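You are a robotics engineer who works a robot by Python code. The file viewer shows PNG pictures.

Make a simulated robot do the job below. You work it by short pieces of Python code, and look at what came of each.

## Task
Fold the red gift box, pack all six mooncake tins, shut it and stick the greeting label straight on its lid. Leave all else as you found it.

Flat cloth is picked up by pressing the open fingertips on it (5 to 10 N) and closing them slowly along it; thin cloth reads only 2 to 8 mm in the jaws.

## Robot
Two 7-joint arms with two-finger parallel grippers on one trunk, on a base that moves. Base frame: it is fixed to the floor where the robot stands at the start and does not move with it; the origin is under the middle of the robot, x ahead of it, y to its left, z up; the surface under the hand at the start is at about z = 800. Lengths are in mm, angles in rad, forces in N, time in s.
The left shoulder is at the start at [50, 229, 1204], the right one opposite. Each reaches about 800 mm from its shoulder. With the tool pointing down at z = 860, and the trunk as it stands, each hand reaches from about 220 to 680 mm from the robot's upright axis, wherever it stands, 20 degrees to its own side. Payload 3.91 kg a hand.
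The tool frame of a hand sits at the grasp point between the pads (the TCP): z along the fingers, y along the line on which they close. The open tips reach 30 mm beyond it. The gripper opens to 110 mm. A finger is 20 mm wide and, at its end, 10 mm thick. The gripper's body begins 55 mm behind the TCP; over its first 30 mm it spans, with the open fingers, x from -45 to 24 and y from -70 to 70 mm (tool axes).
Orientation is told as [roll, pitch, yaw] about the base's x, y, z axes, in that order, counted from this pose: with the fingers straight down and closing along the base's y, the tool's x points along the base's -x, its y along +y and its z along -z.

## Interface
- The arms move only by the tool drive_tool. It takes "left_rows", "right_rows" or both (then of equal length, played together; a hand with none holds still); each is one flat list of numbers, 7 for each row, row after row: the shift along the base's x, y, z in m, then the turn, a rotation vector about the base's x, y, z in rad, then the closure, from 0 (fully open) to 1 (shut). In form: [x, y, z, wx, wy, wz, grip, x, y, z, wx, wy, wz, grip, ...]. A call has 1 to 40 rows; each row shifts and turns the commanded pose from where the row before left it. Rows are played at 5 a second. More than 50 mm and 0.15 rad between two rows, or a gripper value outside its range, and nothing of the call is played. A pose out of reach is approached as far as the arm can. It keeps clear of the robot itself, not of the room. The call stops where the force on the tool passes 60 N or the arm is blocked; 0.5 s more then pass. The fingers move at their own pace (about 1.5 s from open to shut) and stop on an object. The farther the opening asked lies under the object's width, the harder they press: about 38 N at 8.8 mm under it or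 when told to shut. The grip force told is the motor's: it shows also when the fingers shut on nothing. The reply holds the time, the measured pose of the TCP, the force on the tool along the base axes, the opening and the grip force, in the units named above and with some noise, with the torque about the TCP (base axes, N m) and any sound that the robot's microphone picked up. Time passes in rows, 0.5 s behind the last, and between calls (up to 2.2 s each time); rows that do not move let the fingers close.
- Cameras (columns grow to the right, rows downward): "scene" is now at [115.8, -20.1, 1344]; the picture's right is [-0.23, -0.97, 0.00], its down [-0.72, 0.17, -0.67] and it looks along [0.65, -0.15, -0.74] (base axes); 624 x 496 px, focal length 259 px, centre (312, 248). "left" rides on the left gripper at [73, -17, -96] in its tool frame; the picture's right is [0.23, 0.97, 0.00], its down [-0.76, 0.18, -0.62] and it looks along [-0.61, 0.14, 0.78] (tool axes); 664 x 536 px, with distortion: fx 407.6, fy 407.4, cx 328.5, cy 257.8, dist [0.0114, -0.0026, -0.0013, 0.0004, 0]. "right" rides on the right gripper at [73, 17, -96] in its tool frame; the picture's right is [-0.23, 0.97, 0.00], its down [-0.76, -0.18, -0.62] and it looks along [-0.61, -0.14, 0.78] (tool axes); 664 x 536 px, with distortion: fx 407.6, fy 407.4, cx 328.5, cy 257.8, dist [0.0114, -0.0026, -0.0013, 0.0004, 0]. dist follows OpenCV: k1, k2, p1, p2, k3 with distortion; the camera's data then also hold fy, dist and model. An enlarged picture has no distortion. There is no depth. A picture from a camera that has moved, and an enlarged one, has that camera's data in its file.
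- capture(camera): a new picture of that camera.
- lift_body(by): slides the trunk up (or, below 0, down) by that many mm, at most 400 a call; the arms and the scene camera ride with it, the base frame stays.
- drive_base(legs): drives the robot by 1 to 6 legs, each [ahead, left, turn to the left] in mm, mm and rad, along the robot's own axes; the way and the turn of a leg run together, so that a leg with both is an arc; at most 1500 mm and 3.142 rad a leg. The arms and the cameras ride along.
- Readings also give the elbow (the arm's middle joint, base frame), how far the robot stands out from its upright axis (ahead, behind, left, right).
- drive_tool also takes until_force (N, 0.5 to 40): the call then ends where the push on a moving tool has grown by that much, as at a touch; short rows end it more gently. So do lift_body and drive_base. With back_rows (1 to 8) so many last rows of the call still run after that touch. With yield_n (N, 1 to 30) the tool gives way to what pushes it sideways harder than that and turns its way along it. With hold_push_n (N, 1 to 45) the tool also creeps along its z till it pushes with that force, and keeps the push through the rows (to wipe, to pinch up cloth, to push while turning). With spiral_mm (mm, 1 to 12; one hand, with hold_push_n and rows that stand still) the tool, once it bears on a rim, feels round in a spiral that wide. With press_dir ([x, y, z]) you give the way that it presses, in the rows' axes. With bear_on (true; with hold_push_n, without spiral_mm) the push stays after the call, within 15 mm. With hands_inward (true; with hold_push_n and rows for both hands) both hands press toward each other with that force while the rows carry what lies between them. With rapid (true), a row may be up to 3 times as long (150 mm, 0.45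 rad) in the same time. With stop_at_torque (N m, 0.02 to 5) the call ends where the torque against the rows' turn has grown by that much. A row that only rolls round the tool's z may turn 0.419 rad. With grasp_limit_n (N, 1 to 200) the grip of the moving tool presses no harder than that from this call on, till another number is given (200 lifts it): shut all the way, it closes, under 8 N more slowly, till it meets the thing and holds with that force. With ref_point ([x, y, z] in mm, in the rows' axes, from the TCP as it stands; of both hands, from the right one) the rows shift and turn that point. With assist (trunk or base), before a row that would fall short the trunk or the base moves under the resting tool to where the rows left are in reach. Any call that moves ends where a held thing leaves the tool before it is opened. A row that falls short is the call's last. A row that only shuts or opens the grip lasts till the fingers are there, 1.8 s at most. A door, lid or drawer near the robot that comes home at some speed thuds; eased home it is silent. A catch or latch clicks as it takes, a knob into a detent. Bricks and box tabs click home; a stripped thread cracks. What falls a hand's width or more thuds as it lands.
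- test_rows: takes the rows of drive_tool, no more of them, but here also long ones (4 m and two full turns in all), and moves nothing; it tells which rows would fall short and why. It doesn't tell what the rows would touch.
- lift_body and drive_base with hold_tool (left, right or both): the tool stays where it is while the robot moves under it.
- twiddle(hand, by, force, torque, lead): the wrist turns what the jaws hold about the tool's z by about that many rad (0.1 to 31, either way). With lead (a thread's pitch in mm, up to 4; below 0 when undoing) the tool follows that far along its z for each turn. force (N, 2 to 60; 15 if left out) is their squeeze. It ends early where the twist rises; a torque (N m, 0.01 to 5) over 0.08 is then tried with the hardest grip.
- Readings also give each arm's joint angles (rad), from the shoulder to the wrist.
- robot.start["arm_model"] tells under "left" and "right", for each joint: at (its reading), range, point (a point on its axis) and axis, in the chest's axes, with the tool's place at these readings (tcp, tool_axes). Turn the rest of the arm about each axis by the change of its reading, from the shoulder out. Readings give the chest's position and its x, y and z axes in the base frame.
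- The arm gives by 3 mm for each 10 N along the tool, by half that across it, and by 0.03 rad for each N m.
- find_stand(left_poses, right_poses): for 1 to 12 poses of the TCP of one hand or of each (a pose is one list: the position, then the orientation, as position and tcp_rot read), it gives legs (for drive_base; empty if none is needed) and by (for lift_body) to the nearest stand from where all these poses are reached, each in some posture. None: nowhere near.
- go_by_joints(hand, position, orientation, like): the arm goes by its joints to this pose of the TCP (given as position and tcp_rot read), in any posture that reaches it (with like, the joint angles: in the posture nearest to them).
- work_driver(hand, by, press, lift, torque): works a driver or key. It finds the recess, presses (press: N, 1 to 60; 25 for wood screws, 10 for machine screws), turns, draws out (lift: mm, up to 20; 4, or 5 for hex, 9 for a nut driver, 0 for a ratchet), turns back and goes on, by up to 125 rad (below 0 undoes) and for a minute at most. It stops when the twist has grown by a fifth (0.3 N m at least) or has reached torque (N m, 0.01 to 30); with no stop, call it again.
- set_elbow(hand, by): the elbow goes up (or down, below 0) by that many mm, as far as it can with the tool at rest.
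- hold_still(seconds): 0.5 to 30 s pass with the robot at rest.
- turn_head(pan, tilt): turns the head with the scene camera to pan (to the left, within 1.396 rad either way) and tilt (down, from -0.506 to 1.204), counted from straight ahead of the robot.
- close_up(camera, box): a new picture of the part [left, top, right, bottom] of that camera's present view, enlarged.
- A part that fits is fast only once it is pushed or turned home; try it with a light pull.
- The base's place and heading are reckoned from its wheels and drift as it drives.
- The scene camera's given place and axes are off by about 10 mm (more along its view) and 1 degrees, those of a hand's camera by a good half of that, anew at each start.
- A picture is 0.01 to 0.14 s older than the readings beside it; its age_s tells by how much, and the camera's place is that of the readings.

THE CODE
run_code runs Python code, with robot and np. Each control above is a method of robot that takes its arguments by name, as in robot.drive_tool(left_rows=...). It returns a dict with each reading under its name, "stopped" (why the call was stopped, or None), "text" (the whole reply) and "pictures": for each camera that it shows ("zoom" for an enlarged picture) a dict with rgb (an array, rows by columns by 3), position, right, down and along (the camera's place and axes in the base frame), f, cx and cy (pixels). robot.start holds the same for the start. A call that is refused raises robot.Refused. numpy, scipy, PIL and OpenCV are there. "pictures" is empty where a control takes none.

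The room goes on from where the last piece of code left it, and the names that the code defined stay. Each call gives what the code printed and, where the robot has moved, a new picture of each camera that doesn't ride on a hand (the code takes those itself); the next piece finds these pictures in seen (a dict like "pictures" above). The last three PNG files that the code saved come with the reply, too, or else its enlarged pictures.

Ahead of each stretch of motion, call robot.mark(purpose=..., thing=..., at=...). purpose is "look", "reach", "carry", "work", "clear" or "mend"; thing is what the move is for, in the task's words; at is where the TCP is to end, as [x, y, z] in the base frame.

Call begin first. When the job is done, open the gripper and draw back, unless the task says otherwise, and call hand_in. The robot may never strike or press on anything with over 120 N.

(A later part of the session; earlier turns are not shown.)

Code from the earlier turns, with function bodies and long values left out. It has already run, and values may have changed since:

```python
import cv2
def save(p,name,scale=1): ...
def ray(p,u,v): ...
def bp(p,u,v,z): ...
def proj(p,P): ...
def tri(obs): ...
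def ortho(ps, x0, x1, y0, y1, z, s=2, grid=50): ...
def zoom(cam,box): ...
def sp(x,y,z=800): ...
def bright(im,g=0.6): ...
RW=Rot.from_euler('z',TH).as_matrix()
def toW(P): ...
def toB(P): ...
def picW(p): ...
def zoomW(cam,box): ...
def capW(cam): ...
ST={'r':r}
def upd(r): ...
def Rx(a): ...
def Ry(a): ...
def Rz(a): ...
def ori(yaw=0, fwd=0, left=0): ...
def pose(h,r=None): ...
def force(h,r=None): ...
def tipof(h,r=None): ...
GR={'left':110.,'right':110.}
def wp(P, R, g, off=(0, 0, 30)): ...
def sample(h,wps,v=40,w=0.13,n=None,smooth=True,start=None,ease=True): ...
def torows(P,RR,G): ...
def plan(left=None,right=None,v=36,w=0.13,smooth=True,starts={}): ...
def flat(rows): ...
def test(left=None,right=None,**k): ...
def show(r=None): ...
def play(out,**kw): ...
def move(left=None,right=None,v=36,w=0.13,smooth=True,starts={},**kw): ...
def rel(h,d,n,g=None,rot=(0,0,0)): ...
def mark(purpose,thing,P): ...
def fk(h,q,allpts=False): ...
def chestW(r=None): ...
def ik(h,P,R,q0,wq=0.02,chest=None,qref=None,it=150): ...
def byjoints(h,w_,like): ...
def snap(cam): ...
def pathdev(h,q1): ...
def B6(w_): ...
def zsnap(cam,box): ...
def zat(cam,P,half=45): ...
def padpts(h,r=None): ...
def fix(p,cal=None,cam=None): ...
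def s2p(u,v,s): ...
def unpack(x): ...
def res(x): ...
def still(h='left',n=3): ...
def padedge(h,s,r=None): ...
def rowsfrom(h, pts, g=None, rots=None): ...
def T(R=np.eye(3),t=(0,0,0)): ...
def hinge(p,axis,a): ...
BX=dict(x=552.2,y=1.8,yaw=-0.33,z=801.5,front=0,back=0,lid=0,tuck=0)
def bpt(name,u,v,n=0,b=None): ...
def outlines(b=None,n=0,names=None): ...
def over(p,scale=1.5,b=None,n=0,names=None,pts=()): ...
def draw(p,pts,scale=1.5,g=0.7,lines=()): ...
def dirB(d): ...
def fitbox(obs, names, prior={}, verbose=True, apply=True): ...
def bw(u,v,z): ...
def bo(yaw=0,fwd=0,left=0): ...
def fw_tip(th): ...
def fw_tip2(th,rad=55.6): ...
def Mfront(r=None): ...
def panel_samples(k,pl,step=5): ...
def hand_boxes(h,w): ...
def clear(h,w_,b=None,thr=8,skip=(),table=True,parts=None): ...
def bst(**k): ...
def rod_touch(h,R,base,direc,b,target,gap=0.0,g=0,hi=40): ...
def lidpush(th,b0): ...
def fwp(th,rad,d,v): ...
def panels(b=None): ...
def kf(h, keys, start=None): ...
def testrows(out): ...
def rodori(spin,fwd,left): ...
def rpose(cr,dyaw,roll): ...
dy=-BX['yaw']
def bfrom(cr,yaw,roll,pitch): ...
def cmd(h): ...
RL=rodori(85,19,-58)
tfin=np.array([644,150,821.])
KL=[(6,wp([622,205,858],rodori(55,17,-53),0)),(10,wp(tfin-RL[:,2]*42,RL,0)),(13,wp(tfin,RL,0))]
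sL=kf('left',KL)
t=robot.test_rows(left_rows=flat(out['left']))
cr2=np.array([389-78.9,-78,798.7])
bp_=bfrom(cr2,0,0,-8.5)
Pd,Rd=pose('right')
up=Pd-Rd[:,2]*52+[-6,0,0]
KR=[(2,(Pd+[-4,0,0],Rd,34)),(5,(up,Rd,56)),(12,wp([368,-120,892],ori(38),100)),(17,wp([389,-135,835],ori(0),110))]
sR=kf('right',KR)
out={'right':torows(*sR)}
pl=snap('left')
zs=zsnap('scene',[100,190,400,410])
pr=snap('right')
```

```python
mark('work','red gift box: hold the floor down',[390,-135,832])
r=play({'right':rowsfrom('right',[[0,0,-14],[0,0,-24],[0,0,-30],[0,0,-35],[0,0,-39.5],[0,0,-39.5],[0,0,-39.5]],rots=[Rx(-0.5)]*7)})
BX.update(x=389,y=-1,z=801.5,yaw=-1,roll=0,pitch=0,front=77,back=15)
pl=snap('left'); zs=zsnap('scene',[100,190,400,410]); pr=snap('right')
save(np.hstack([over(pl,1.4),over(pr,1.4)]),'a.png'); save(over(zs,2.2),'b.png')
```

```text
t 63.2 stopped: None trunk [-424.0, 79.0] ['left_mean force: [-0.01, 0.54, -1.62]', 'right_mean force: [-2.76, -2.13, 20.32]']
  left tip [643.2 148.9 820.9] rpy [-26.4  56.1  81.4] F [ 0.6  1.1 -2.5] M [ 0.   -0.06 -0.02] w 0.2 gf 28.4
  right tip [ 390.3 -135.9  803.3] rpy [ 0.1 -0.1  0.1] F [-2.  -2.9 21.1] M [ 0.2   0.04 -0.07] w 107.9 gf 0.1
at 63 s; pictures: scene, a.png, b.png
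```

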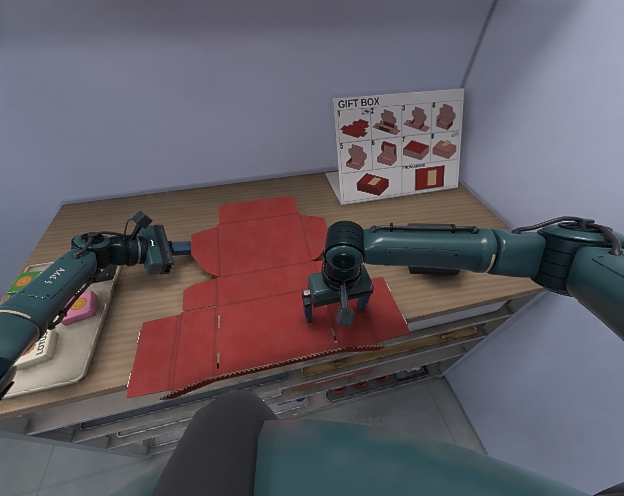

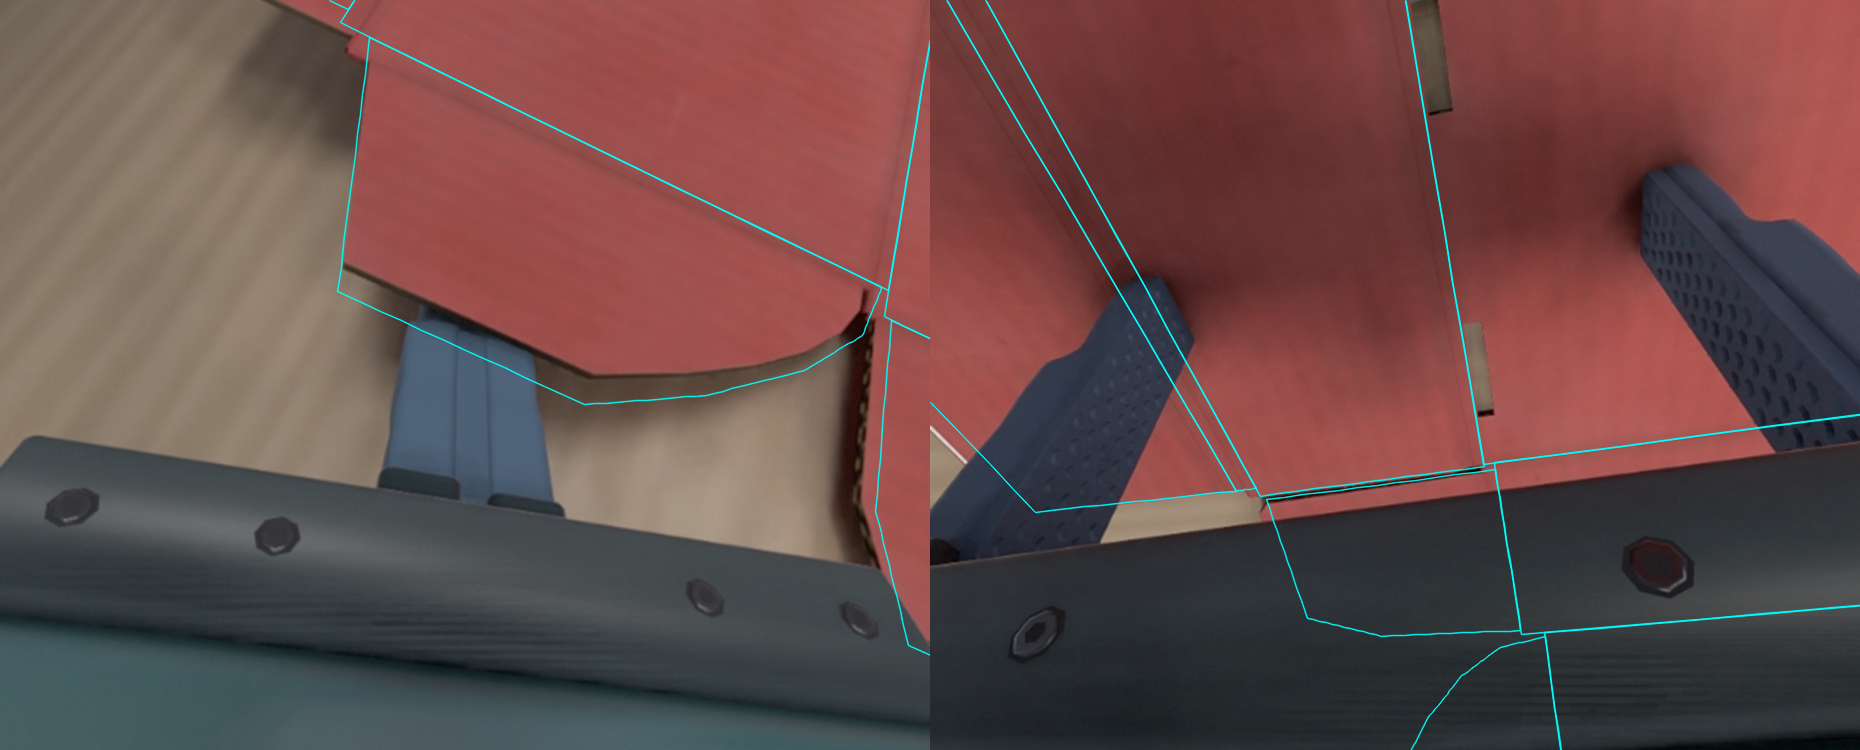

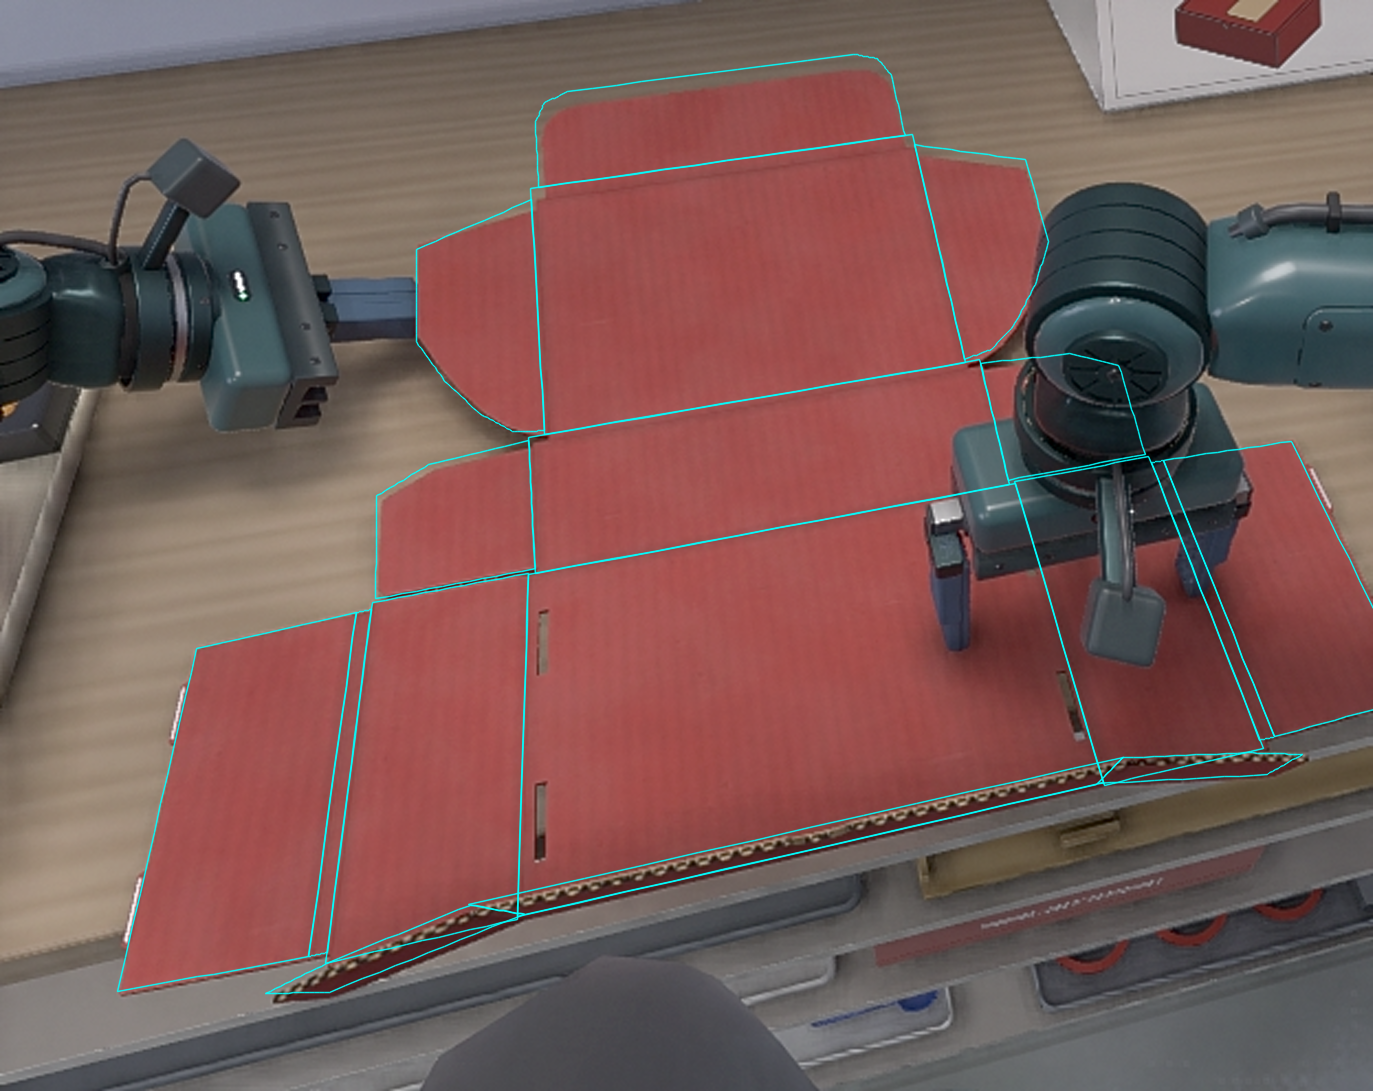

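```python
BX.update(x=388.3,y=-1.5,yaw=-1.1,front=75)
def lidwp(th,vt=140,rr=172,lid=5,d=7):
    b=bst(back=th,lid=lid,dL=d); M=panels(b)['lid'][0]
    P=rod_touch('left',RL,(M@np.array([79+rr,vt,0,1]))[:3],-M[:3,2],b,['dL','lid'],hi=60); return wp(P,RL,0),b
ws=[]
for th,vt in ((20,142),(33,138),(48,136),(63,136),(78,136)):
    w_,b=lidwp(th,vt); ws.append(w_); print(th,np.round(w_[0]+30*RL[:,2]),[c for c in clear('left',w_,b,thr=10) if c[0][:3] not in('tip','fin')],clear('right',(*pose('right'),108),b,thr=20,skip=('base','oR','sR','iR'),table=False))
out=plan(left=ws,v=20); out['left']+=rel('left',[0,0,0],2)
out['right']=rel('right',[0,0,-2],2)+rel('right',[0,0,0],len(out['left'])-2); testrows(out)
mark('work','red gift box: fold the back wall and lid up',ws[-1][0]); r=play(out)
BX.update(back=78,lid=5,dL=7)
pl=snap('left'); zs=zsnap('scene',[70,120,430,410]); pr=snap('right')
save(np.hstack([over(pl,1.4),over(pr,1.4)]),'a.png'); save(over(zs,2.2),'b.png')
```

```text
20 [643. 136. 836.] [] []
33 [635. 132. 870.] [] []
48 [613. 130. 909.] [] []
63 [577. 131. 943.] [] []
78 [528. 132. 967.] [] []
left 13 rows; max step 19.3 0.003
right 13 rows; max step 1.0 0.0
every row is in reach
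t 65.9 stopped: None trunk [-424.0, 79.0] ['left_mean force: [1.01, 1.58, -2.68]', 'right_mean force: [-5.08, -3.68, 25.48]']
  left tip [528.8 131.9 967. ] rpy [-25.8  55.7  82.3] F [ 0.9  3.4 -0.9] M [ 0.07 -0.02  0.06] w 0.2 gf 28.4
  right tip [ 390.5 -136.   803.7] rpy [ 0.4  0.  -0.2] F [-3.6 -5.7 25.9] M [ 0.44  0.13 -0.2 ] w 107.9 gf 0.0
at 66 s; pictures: scene, a.png, b.png
```

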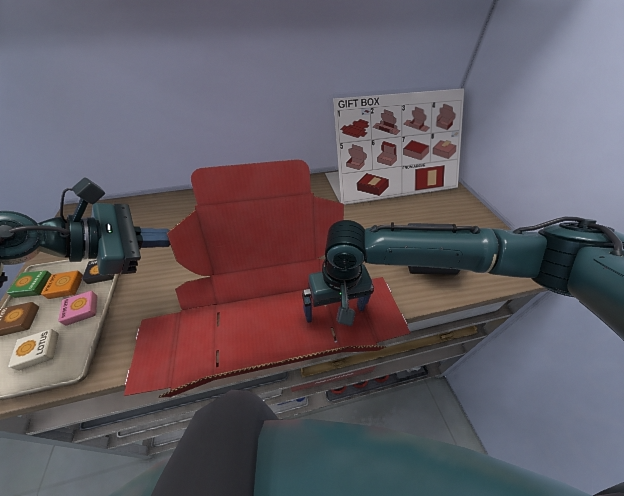

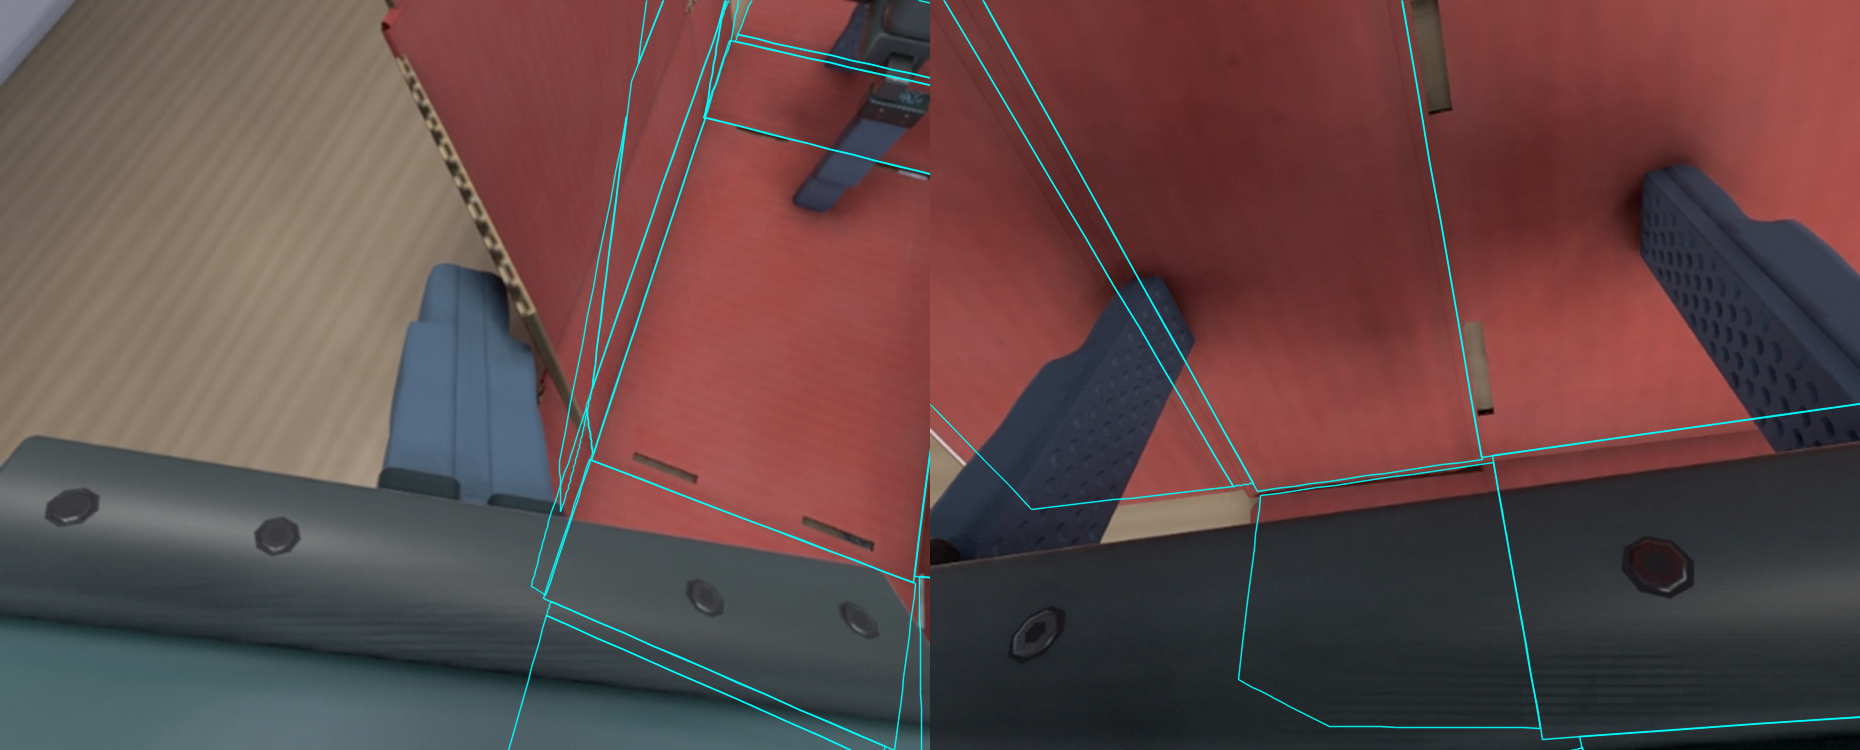

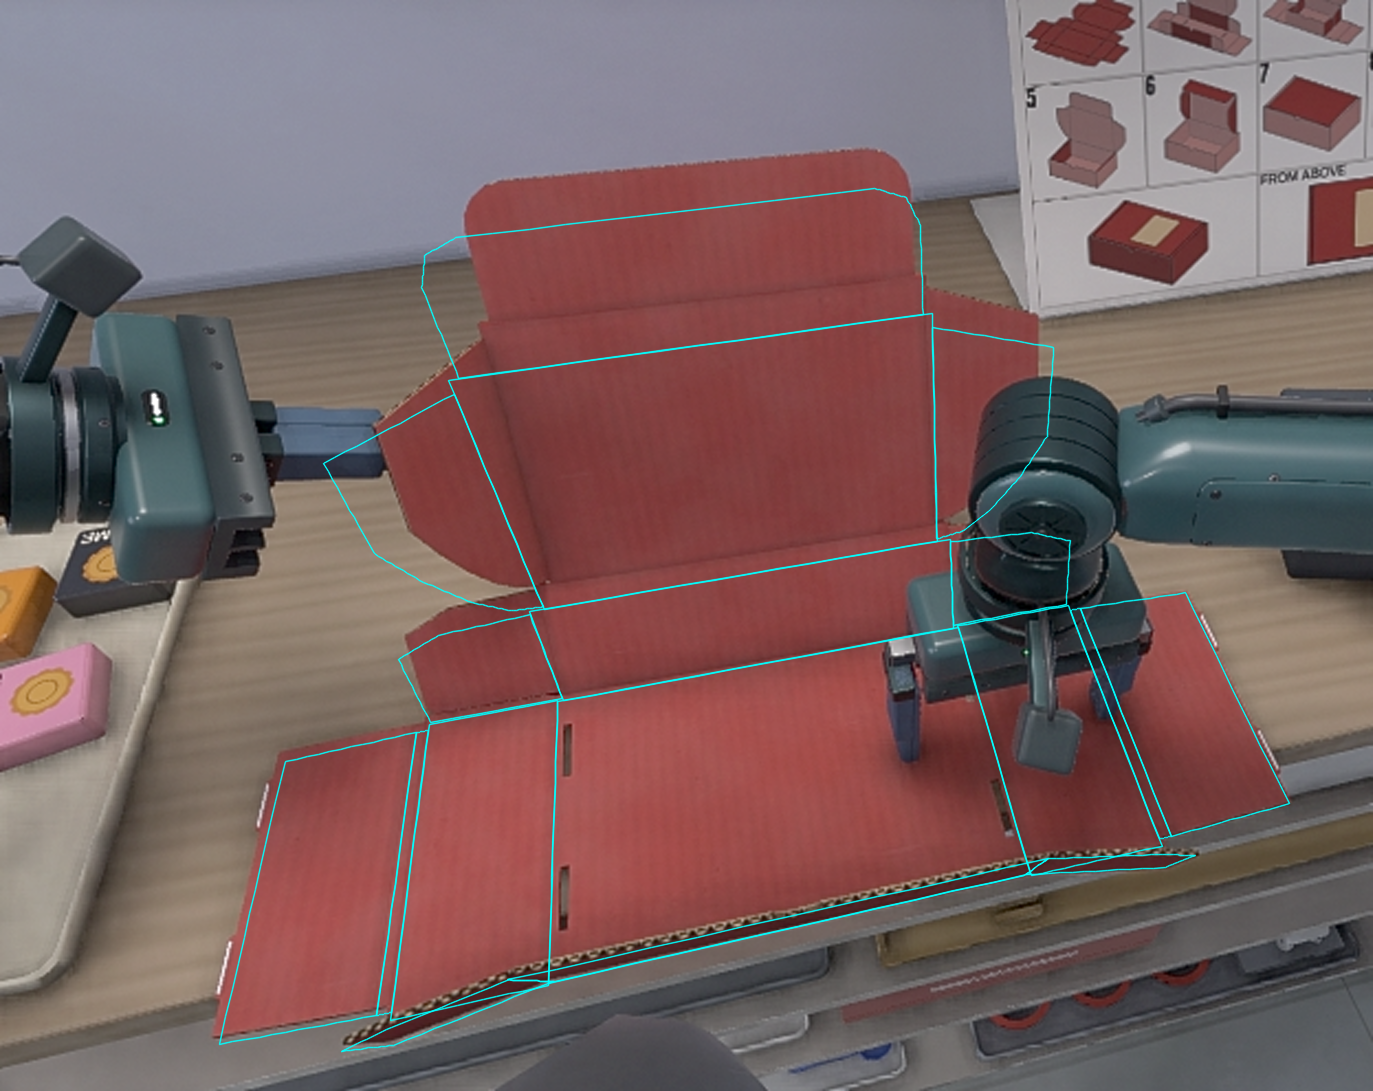

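```python
fitbox([(zs,2.2,'lid',151.5,111.5,1,548,583),(zs,2.2,'lid',305.3,111.5,1,481,322),(zs,2.2,'lid',305.3,-111.5,1,925,275),(zs,2.2,'dL',276,174.8,0,374,427),(zs,2.2,'dL',219,174.8,0,408,528),(zs,2.2,'dR',276,-174.8,0,1037,314),(zs,2.2,'ebL',133.9,194,0,405,636),
 (zs,2.2,'iL',73,273,1,280,751),(zs,2.2,'iL',-73,273,1,215,1035),(zs,2.2,'iR',73,-273,1,1186,593),(zs,2.2,'iR',-73,-273,1,1290,803),(pl,1.4,'dL',276,174.8,0,527,312),(pl,1.4,'lid',305.3,111.5,0,387,25)],['x','y','yaw','roll','z','back','lid','dL'],prior={'z':(802.5,1)})
save(over(pl,1.4),'a.png'); save(over(zs,2.2),'b.png')
M=panels()['dL'][0]; print(np.linalg.inv(M)@np.r_[tipof('left'),1], clear('left',(*pose('left'),0),thr=15))
```

```text
{'x': 389.6, 'y': -3.74, 'yaw': -1.01, 'roll': 1.53, 'z': 803.36, 'back': 64.5, 'lid': 5.04, 'dL': 41.14} resid mm [ 2.2  0.8  0.2  0.3 -0.8 -0.6 -0.3 -2.4  0.8  0.3 -0.1 -0.5  0.2 -0.6  0.3 -0.2 -0.8  0.  -0.6  0.4 -0.7  0.   0.6  1.   1.2  1.2  0.9]
[249.234 139.999 -14.273   1.   ] [('tip+', 'dL', 0.3), ('fin+', 'dL', -0.8), ('tip-', 'dL', 7.4), ('fin-', 'dL', 10.9)]
at 66 s; pictures: a.png, b.png
```

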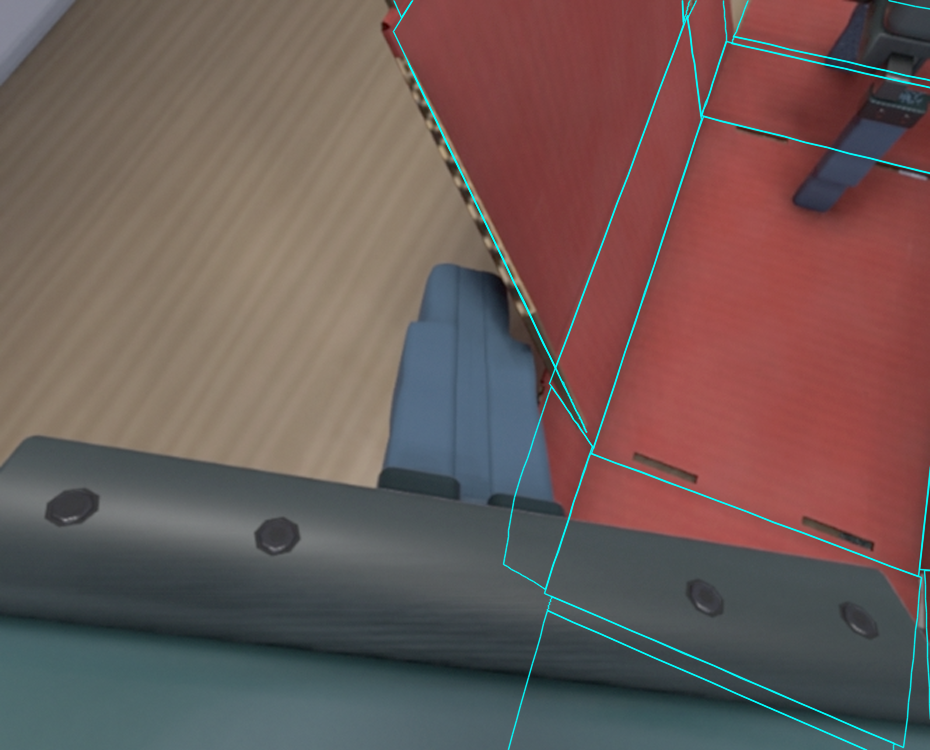

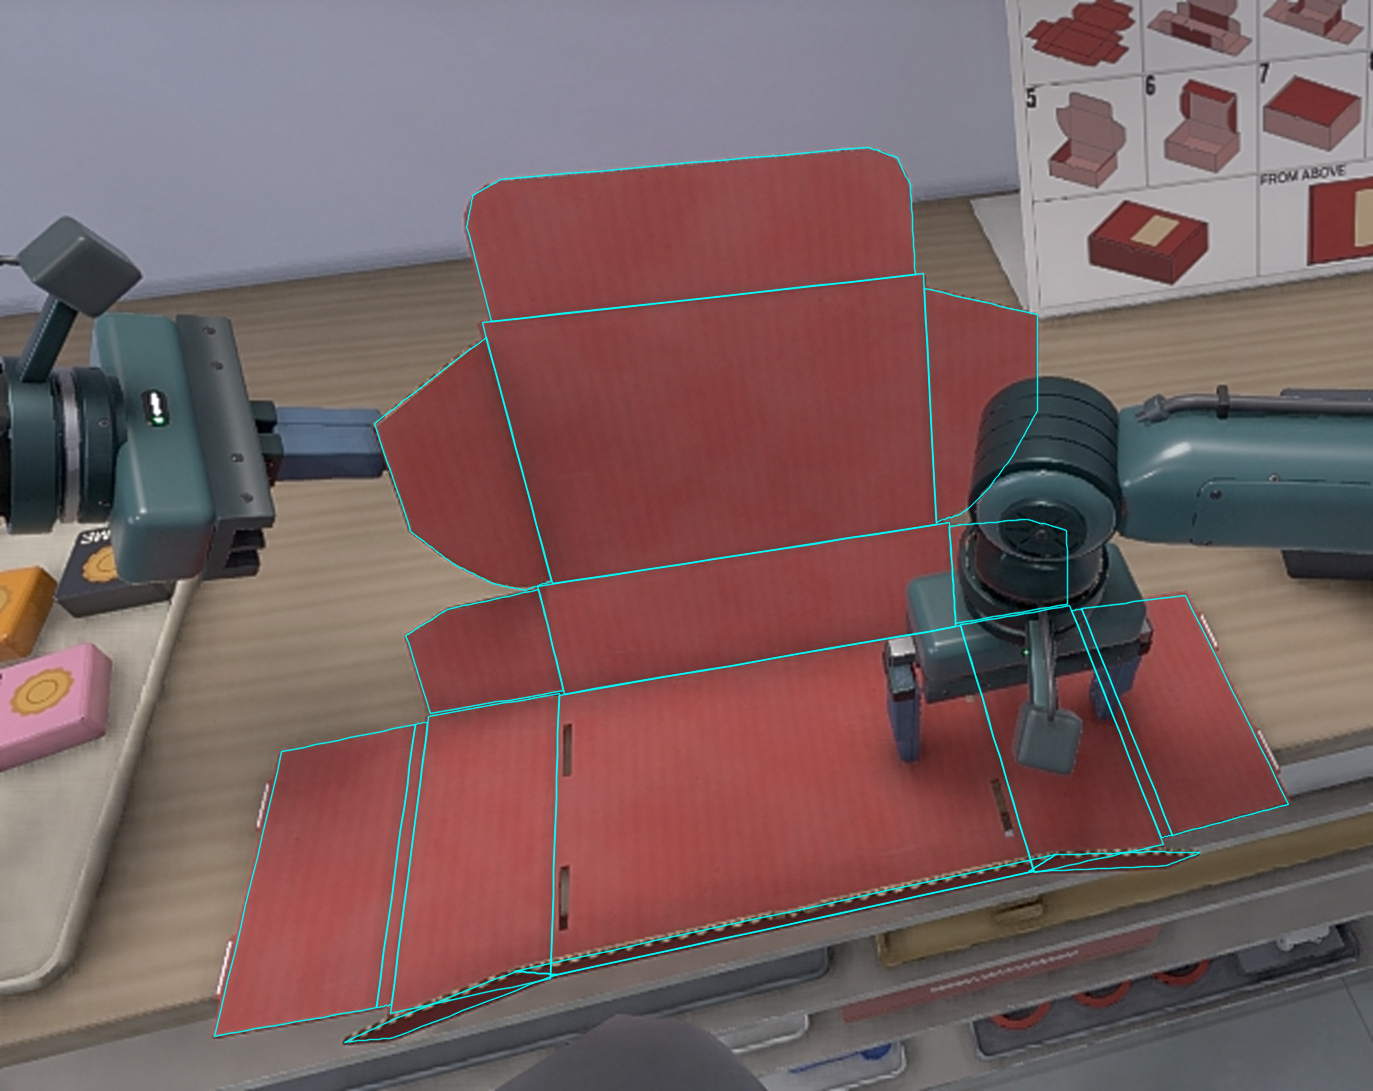

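```python
BX.update(roll=0,z=801.5,y=-2.0,x=388.8)
def lidwp2(th,rr,vt,fwd,d,lid=4):
    R_=rodori(88,fwd,-58); b=bst(back=th,lid=lid,dL=d); M=panels(b)['lid'][0]
    P=rod_touch('left',R_,(M@np.array([79+rr,vt,0,1]))[:3],-M[:3,2],b,['dL','lid'],hi=60); return wp(P,R_,0),b
KS=[(4,(68,183,124,7,30)),(8,(74,198,106,-6,18)),(12,(82,204,98,-14,12)),(20,(94,204,98,-14,12))]
KL=[]
for k,a in KS:
    w_,b=lidwp2(*a); KL.append((k,w_)); print(a,np.round(w_[0]+30*w_[1][:,2]),clear('left',w_,b,thr=9))
PRh,RRh=pose('right'); piv=PRh+RRh@np.array([0,-64,30])
def rollout(a,g): return wp(piv,Rx(a)@RRh,g,(0,-(g/2+10),30))
KR=[(6,(PRh,RRh,108)),(8,rollout(6,104))]+[(8+i,rollout(6+30*i/12,104-100*i/12)) for i in range(1,13)]
GR['right']=108
for th in (94,110,125,143): print(th,clear('right',KR[-1][1],bst(back=th,lid=5),thr=15))
for th,fw in ((108,-12),(122,-6),(134,0),(143,0)):
    w_,b=lidwp2(th,204,98,fw,12); print(th,np.round(w_[0]+30*w_[1][:,2]),clear('left',w_,b,thr=9),np.round(ik('left',w_[0],w_[1],ST['r']['left_joint angles'])[0],2))
out={'left':torows(*kf('left',KL)),'right':torows(*kf('right',KR))}; testrows(out)
```

```text
(68, 183, 124, 7, 30) [541. 119. 971.] [('tip+', 'lid', 5.4), ('tip+', 'dL', 1.0), ('fin+', 'dL', 0.1), ('tip-', 'dL', 9.0)]
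(74, 198, 106, -6, 18) [529. 102. 991.] [('tip+', 'lid', 1.0), ('tip+', 'dL', 1.2), ('fin+', 'dL', 0.0)]
(82, 204, 98, -14, 12) [ 500.   94. 1004.] [('tip+', 'lid', 0.0), ('fin+', 'lid', 3.7), ('tip+', 'tuck', 5.1), ('fin+', 'tuck', 8.1), ('tip+', 'dL', 2.5), ('fin+', 'dL', 2.0)]
(94, 204, 98, -14, 12) [ 457.   95. 1006.] [('tip+', 'lid', 0.1), ('fin+', 'lid', 5.8), ('tip+', 'tuck', 7.0), ('tip+', 'dL', 1.5), ('fin+', 'dL', 4.3)]
94 [('tip+', 'oR', 9.1), ('tip-', 'oR', 1.6), ('tip+', 'sR', 12.5), ('tip-', 'sR', 0.8), ('tip-', 'iR', 3.7), ('tip+', 'table', 11.5), ('tip-', 'table', 3.2)]
110 [('tip+', 'oR', 9.1), ('tip-', 'oR', 1.6), ('tip+', 'sR', 12.5), ('tip-', 'sR', 0.8), ('tip-', 'iR', 3.7), ('body', 'dR', 10.0), ('tip+', 'table', 11.5), ('tip-', 'table', 3.2)]
125 [('tip+', 'oR', 9.1), ('tip-', 'oR', 1.6), ('tip+', 'sR', 12.5), ('tip-', 'sR', 0.8), ('tip-', 'iR', 3.7), ('body', 'dR', 6.8), ('tip+', 'table', 11.5), ('tip-', 'table', 3.2)]
143 [('tip+', 'oR', 9.1), ('tip-', 'oR', 1.6), ('tip+', 'sR', 12.5), ('tip-', 'sR', 0.8), ('tip-', 'iR', 3.7), ('tip+', 'table', 11.5), ('tip-', 'table', 3.2)]
108 [409.  96. 997.] [('tip+', 'lid', 0.1), ('tip-', 'lid', 8.2), ('tip+', 'dL', 2.0), ('fin+', 'dL', 6.4)] [ 0.82  0.86 -0.85  1.76 -1.08  1.3  -1.08]
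122 [364.  96. 977.] [('tip+', 'lid', 0.1), ('tip-', 'lid', 7.5), ('tip+', 'dL', 2.7), ('fin+', 'dL', 7.4)] [ 0.65  1.01 -0.82  2.01 -1.15  1.08 -1.05]
134 [330.  97. 951.] [('tip+', 'lid', 0.0), ('tip-', 'lid', 5.2), ('tip+', 'dL', 1.9), ('fin+', 'dL', 7.2), ('tip-', 'dL', 8.0)] [ 0.47  1.14 -0.83  2.18 -1.25  0.84 -1.05]
143 [309.  97. 928.] [('tip+', 'lid', 0.0), ('tip-', 'lid', 5.9), ('tip+', 'dL', 3.7), ('tip-', 'dL', 8.7)] [ 0.39  1.17 -0.85  2.21 -1.28  0.77 -1.1 ]
left 20 rows; max step 8.6 0.057
right 20 rows; max step 6.1 0.052
every row is in reach
at 66 s; pictures: scene
```

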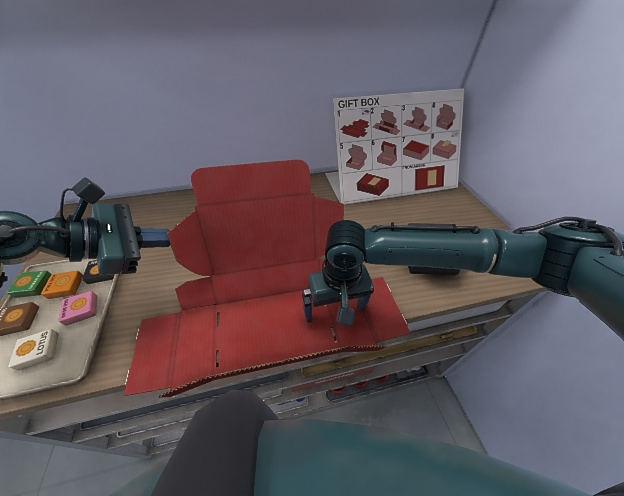

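```python
KL=[(k,lidwp2(*a)[0]) for k,a in [(4,(68,182,124,7,30)),(8,(74,195,106,-6,18)),(12,(82,200,98,-14,12)),(20,(94,200,98,-14,12))]]
KR=[(6,(PRh,RRh,108)),(8,rollout(6,104))]+[(8+i,rollout(6+33*i/12,104-100*i/12)) for i in range(1,13)]
out={'left':torows(*kf('left',KL)),'right':torows(*kf('right',KR))}
GR['left']=0
mark('work','red gift box: fold the back wall and lid up',KL[-1][1][0]); r=play(out)
BX.update(back=94,lid=4,dL=12)
pl=snap('left'); zs=zsnap('scene',[70,120,430,410]); pr=snap('right')
save(np.hstack([over(pl,1.4),over(pr,1.4)]),'a.png'); save(over(zs,2.2),'b.png')
```

```text
t 70.2 stopped: None trunk [-424.0, 79.0] []
  left tip [ 456.7   97.7 1004. ] rpy [10.4 58.8 85.9] F [0.7 4.  1.8] M [-0.05 -0.04  0.07] w 0.2 gf 28.5
  right tip [ 391.1 -189.3  807.6] rpy [38.6 -0.7  0.2] F [-0.2 -0.5 17.9] M [ 0.16  0.03 -0.04] w 2.5 gf 0.0
at 70 s; pictures: scene, a.png, b.png
```

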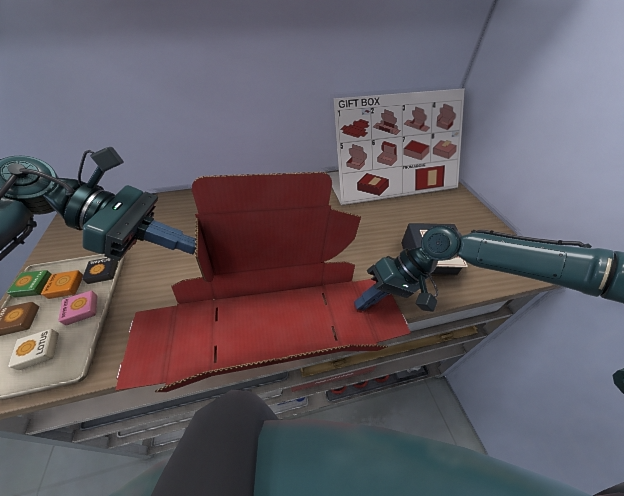

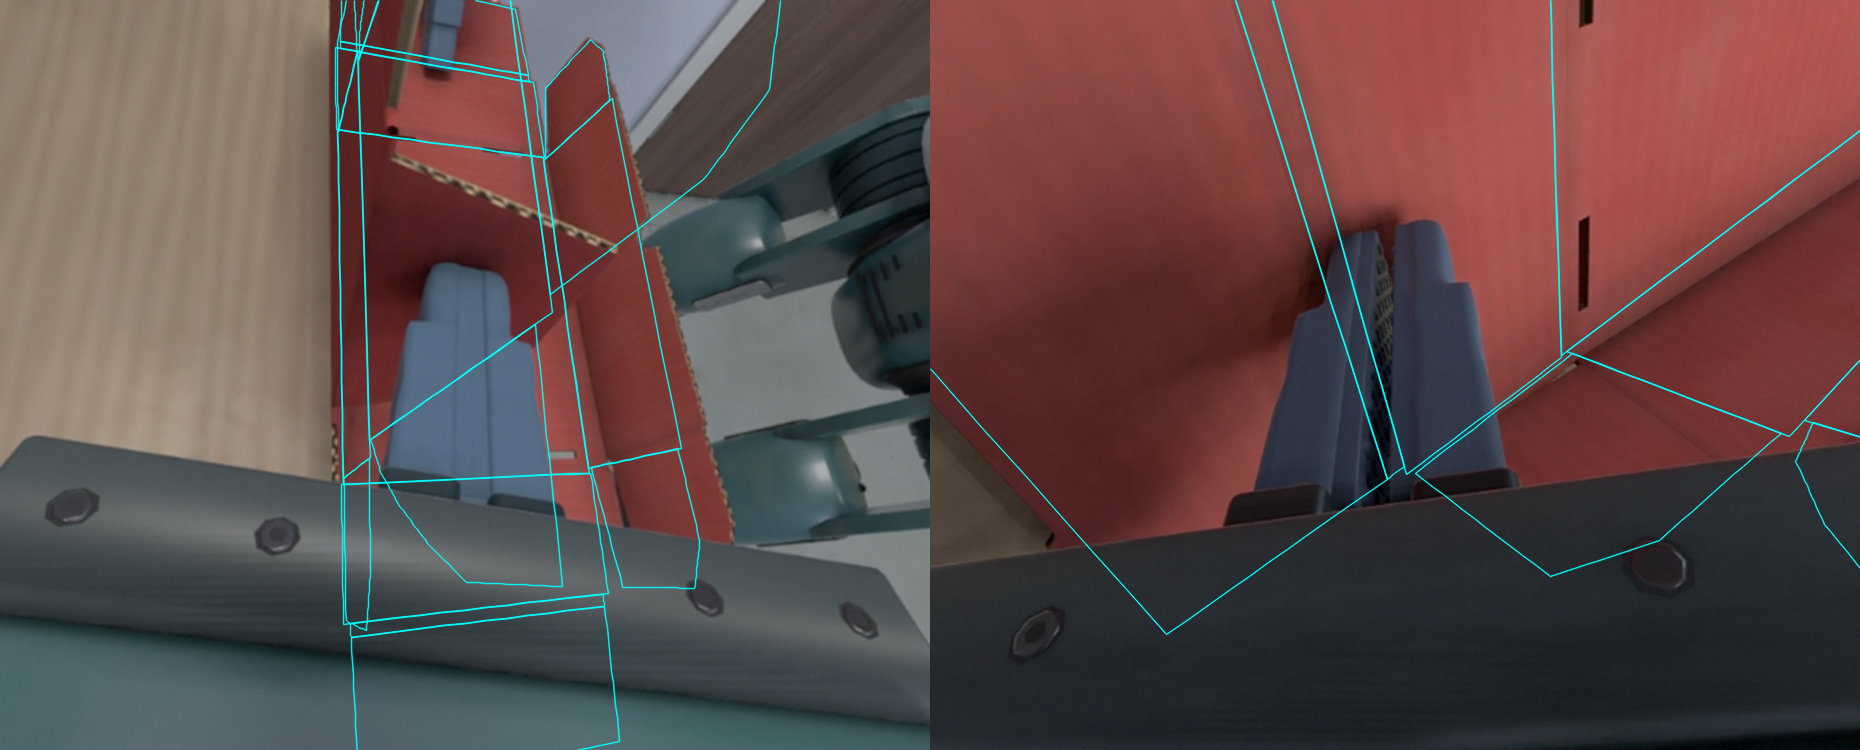

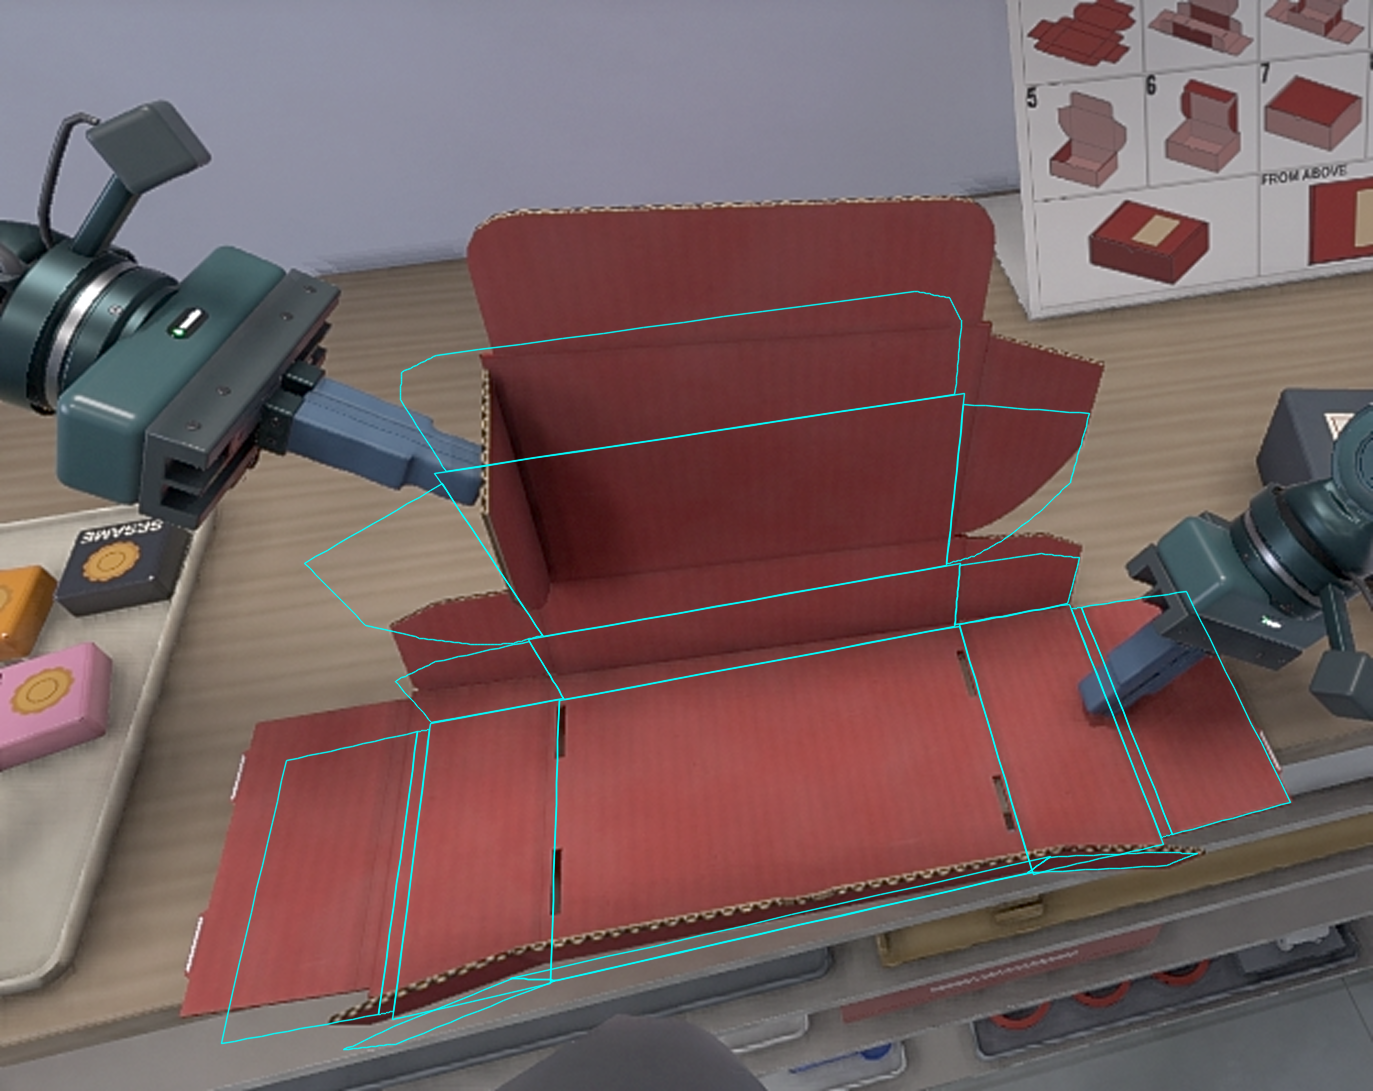

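```python
BX.update(dL=90,back=82,roll=6,oR=6,z=815)
fitbox([(zs,2.2,'lid',151.5,111.5,1,551,583),(zs,2.2,'lid',305.3,111.5,1,481,354),(zs,2.2,'lid',305.3,-111.5,1,990,322),(zs,2.2,'dR',276,-174.8,0,1103,363),(zs,2.2,'ebL',133.9,194,0,390,624),(zs,2.2,'ebR',133.9,-194,0,1081,545),
 (zs,2.2,'iL',73,273,1,256,723),(zs,2.2,'iL',-73,273,1,182,1015),(zs,2.2,'iR',-73,-273,1,1290,803),(pl,1.4,'dL',276,174.8,0,617,249),(pl,1.4,'lid',305.3,111.5,0,392,133),(pl,1.4,'efR',-133.9,-194,0,591,40)],['x','y','yaw','roll','z','back','lid','dL','oR'])
print(bpt('base',0,-122.7),bpt('iR',0,-273))
save(over(pl,1.4),'a.png'); save(over(zs,2.2),'b.png')
P_=panels(); tl=np.r_[tipof('left'),1]
print('tip in flap',np.linalg.inv(P_['dL'][0])@tl,'in lid',np.linalg.inv(P_['lid'][0])@tl, clear('left',(*pose('left'),0),thr=15))
print('tool axes in lid frame',P_['lid'][0][:3,:3].T@pose('left')[1])
```

```text
{'x': 388.63, 'y': -3.53, 'yaw': -1.37, 'roll': 5.25, 'z': 816.17, 'back': 80.77, 'lid': 8.13, 'dL': 89.91, 'oR': 3.47} resid mm [-1.   0.2  0.1  0.4  0.1  0.7 -0.4 -0.4 -0.   0.1  0.7  0.2  0.4 -0.6 -1.6  0.1  1.4  1.  -0.6  0.1 -0.2  0.3 -1.7 -1.2]
[ 385.709 -125.68   804.943] [ 382.117 -275.865  800.274]
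tip in flap [256.98  138.471  -8.091   1.   ] in lid [256.98  119.634  26.958   1.   ] [('tip+', 'dL', 3.8), ('tip-', 'dL', 1.8)]
tool axes in lid frame [[ 0.898  0.056 -0.436]
 [-0.437  0.21  -0.875]
 [ 0.042  0.976  0.213]]
at 70 s; pictures: a.png, b.png
```

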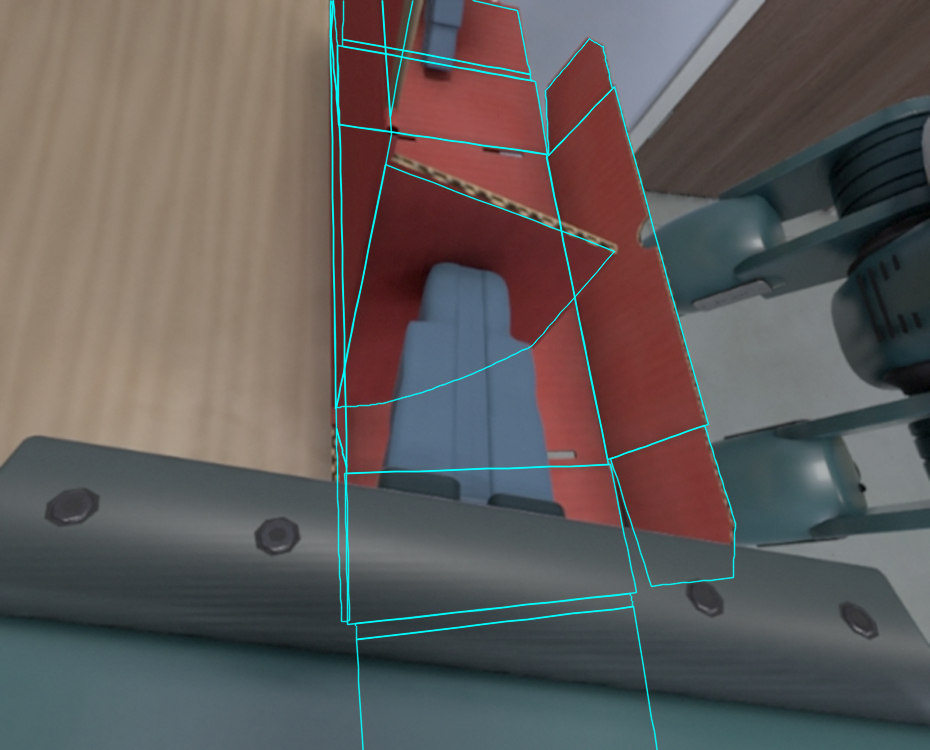

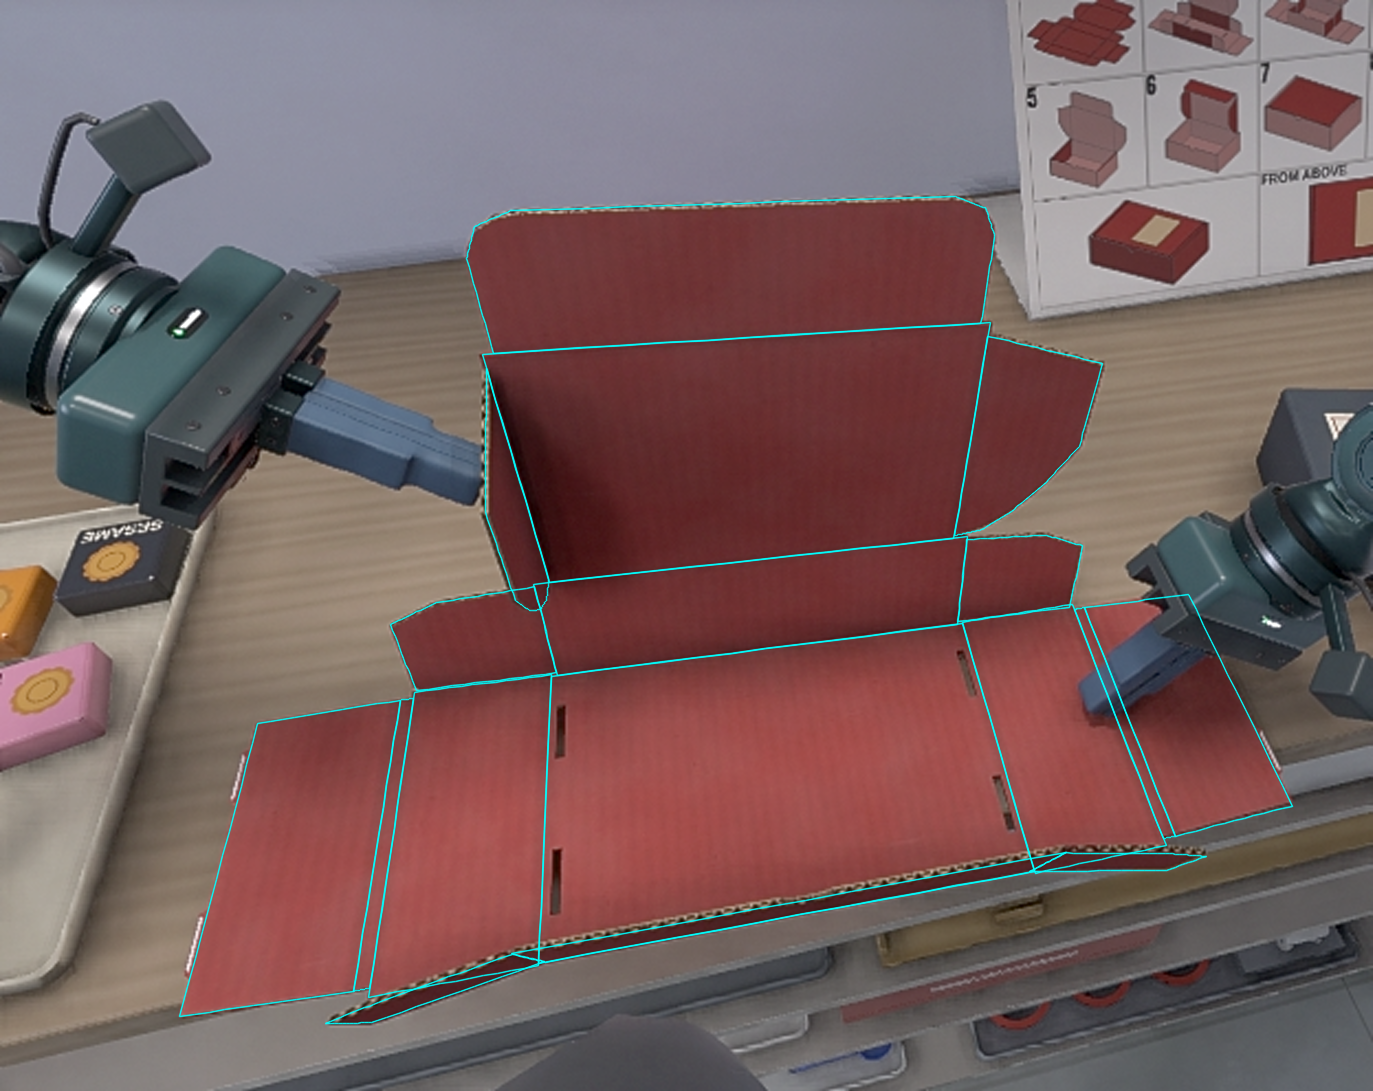

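```python
def mf(h,r): return np.round(np.array(r[h+'_mean force'])@RW,2)
za=zsnap('scene',[150,280,400,410])
for s in (3,10,3):
    r=upd(robot.hold_still(seconds=s)); print(r['time_s'],mf('left',r),mf('right',r),np.round(tipof('left'),1))
zb=zsnap('scene',[150,280,400,410]); pl2=snap('left')
d=np.abs(za['rgb'].astype(int)-zb['rgb'].astype(int)).astype(np.uint8)
save(np.hstack([over(zb,1.4),cv2.resize(np.clip(d*4,0,255).astype(np.uint8),None,fx=1.4,fy=1.4)]),'a.png'); save(over(pl2,1.4),'b.png')
```

```text
73.2 [1.33 4.05 2.21] [-0.92 -0.82 18.54] [ 456.7   97.7 1003.9]
83.2 [1.16 4.16 2.19] [-0.87 -0.87 18.47] [ 456.6   97.6 1003.9]
86.2 [0.98 3.97 2.25] [-0.81 -1.05 18.47] [ 456.6   97.6 1003.8]
at 86 s; pictures: scene, a.png, b.png
```

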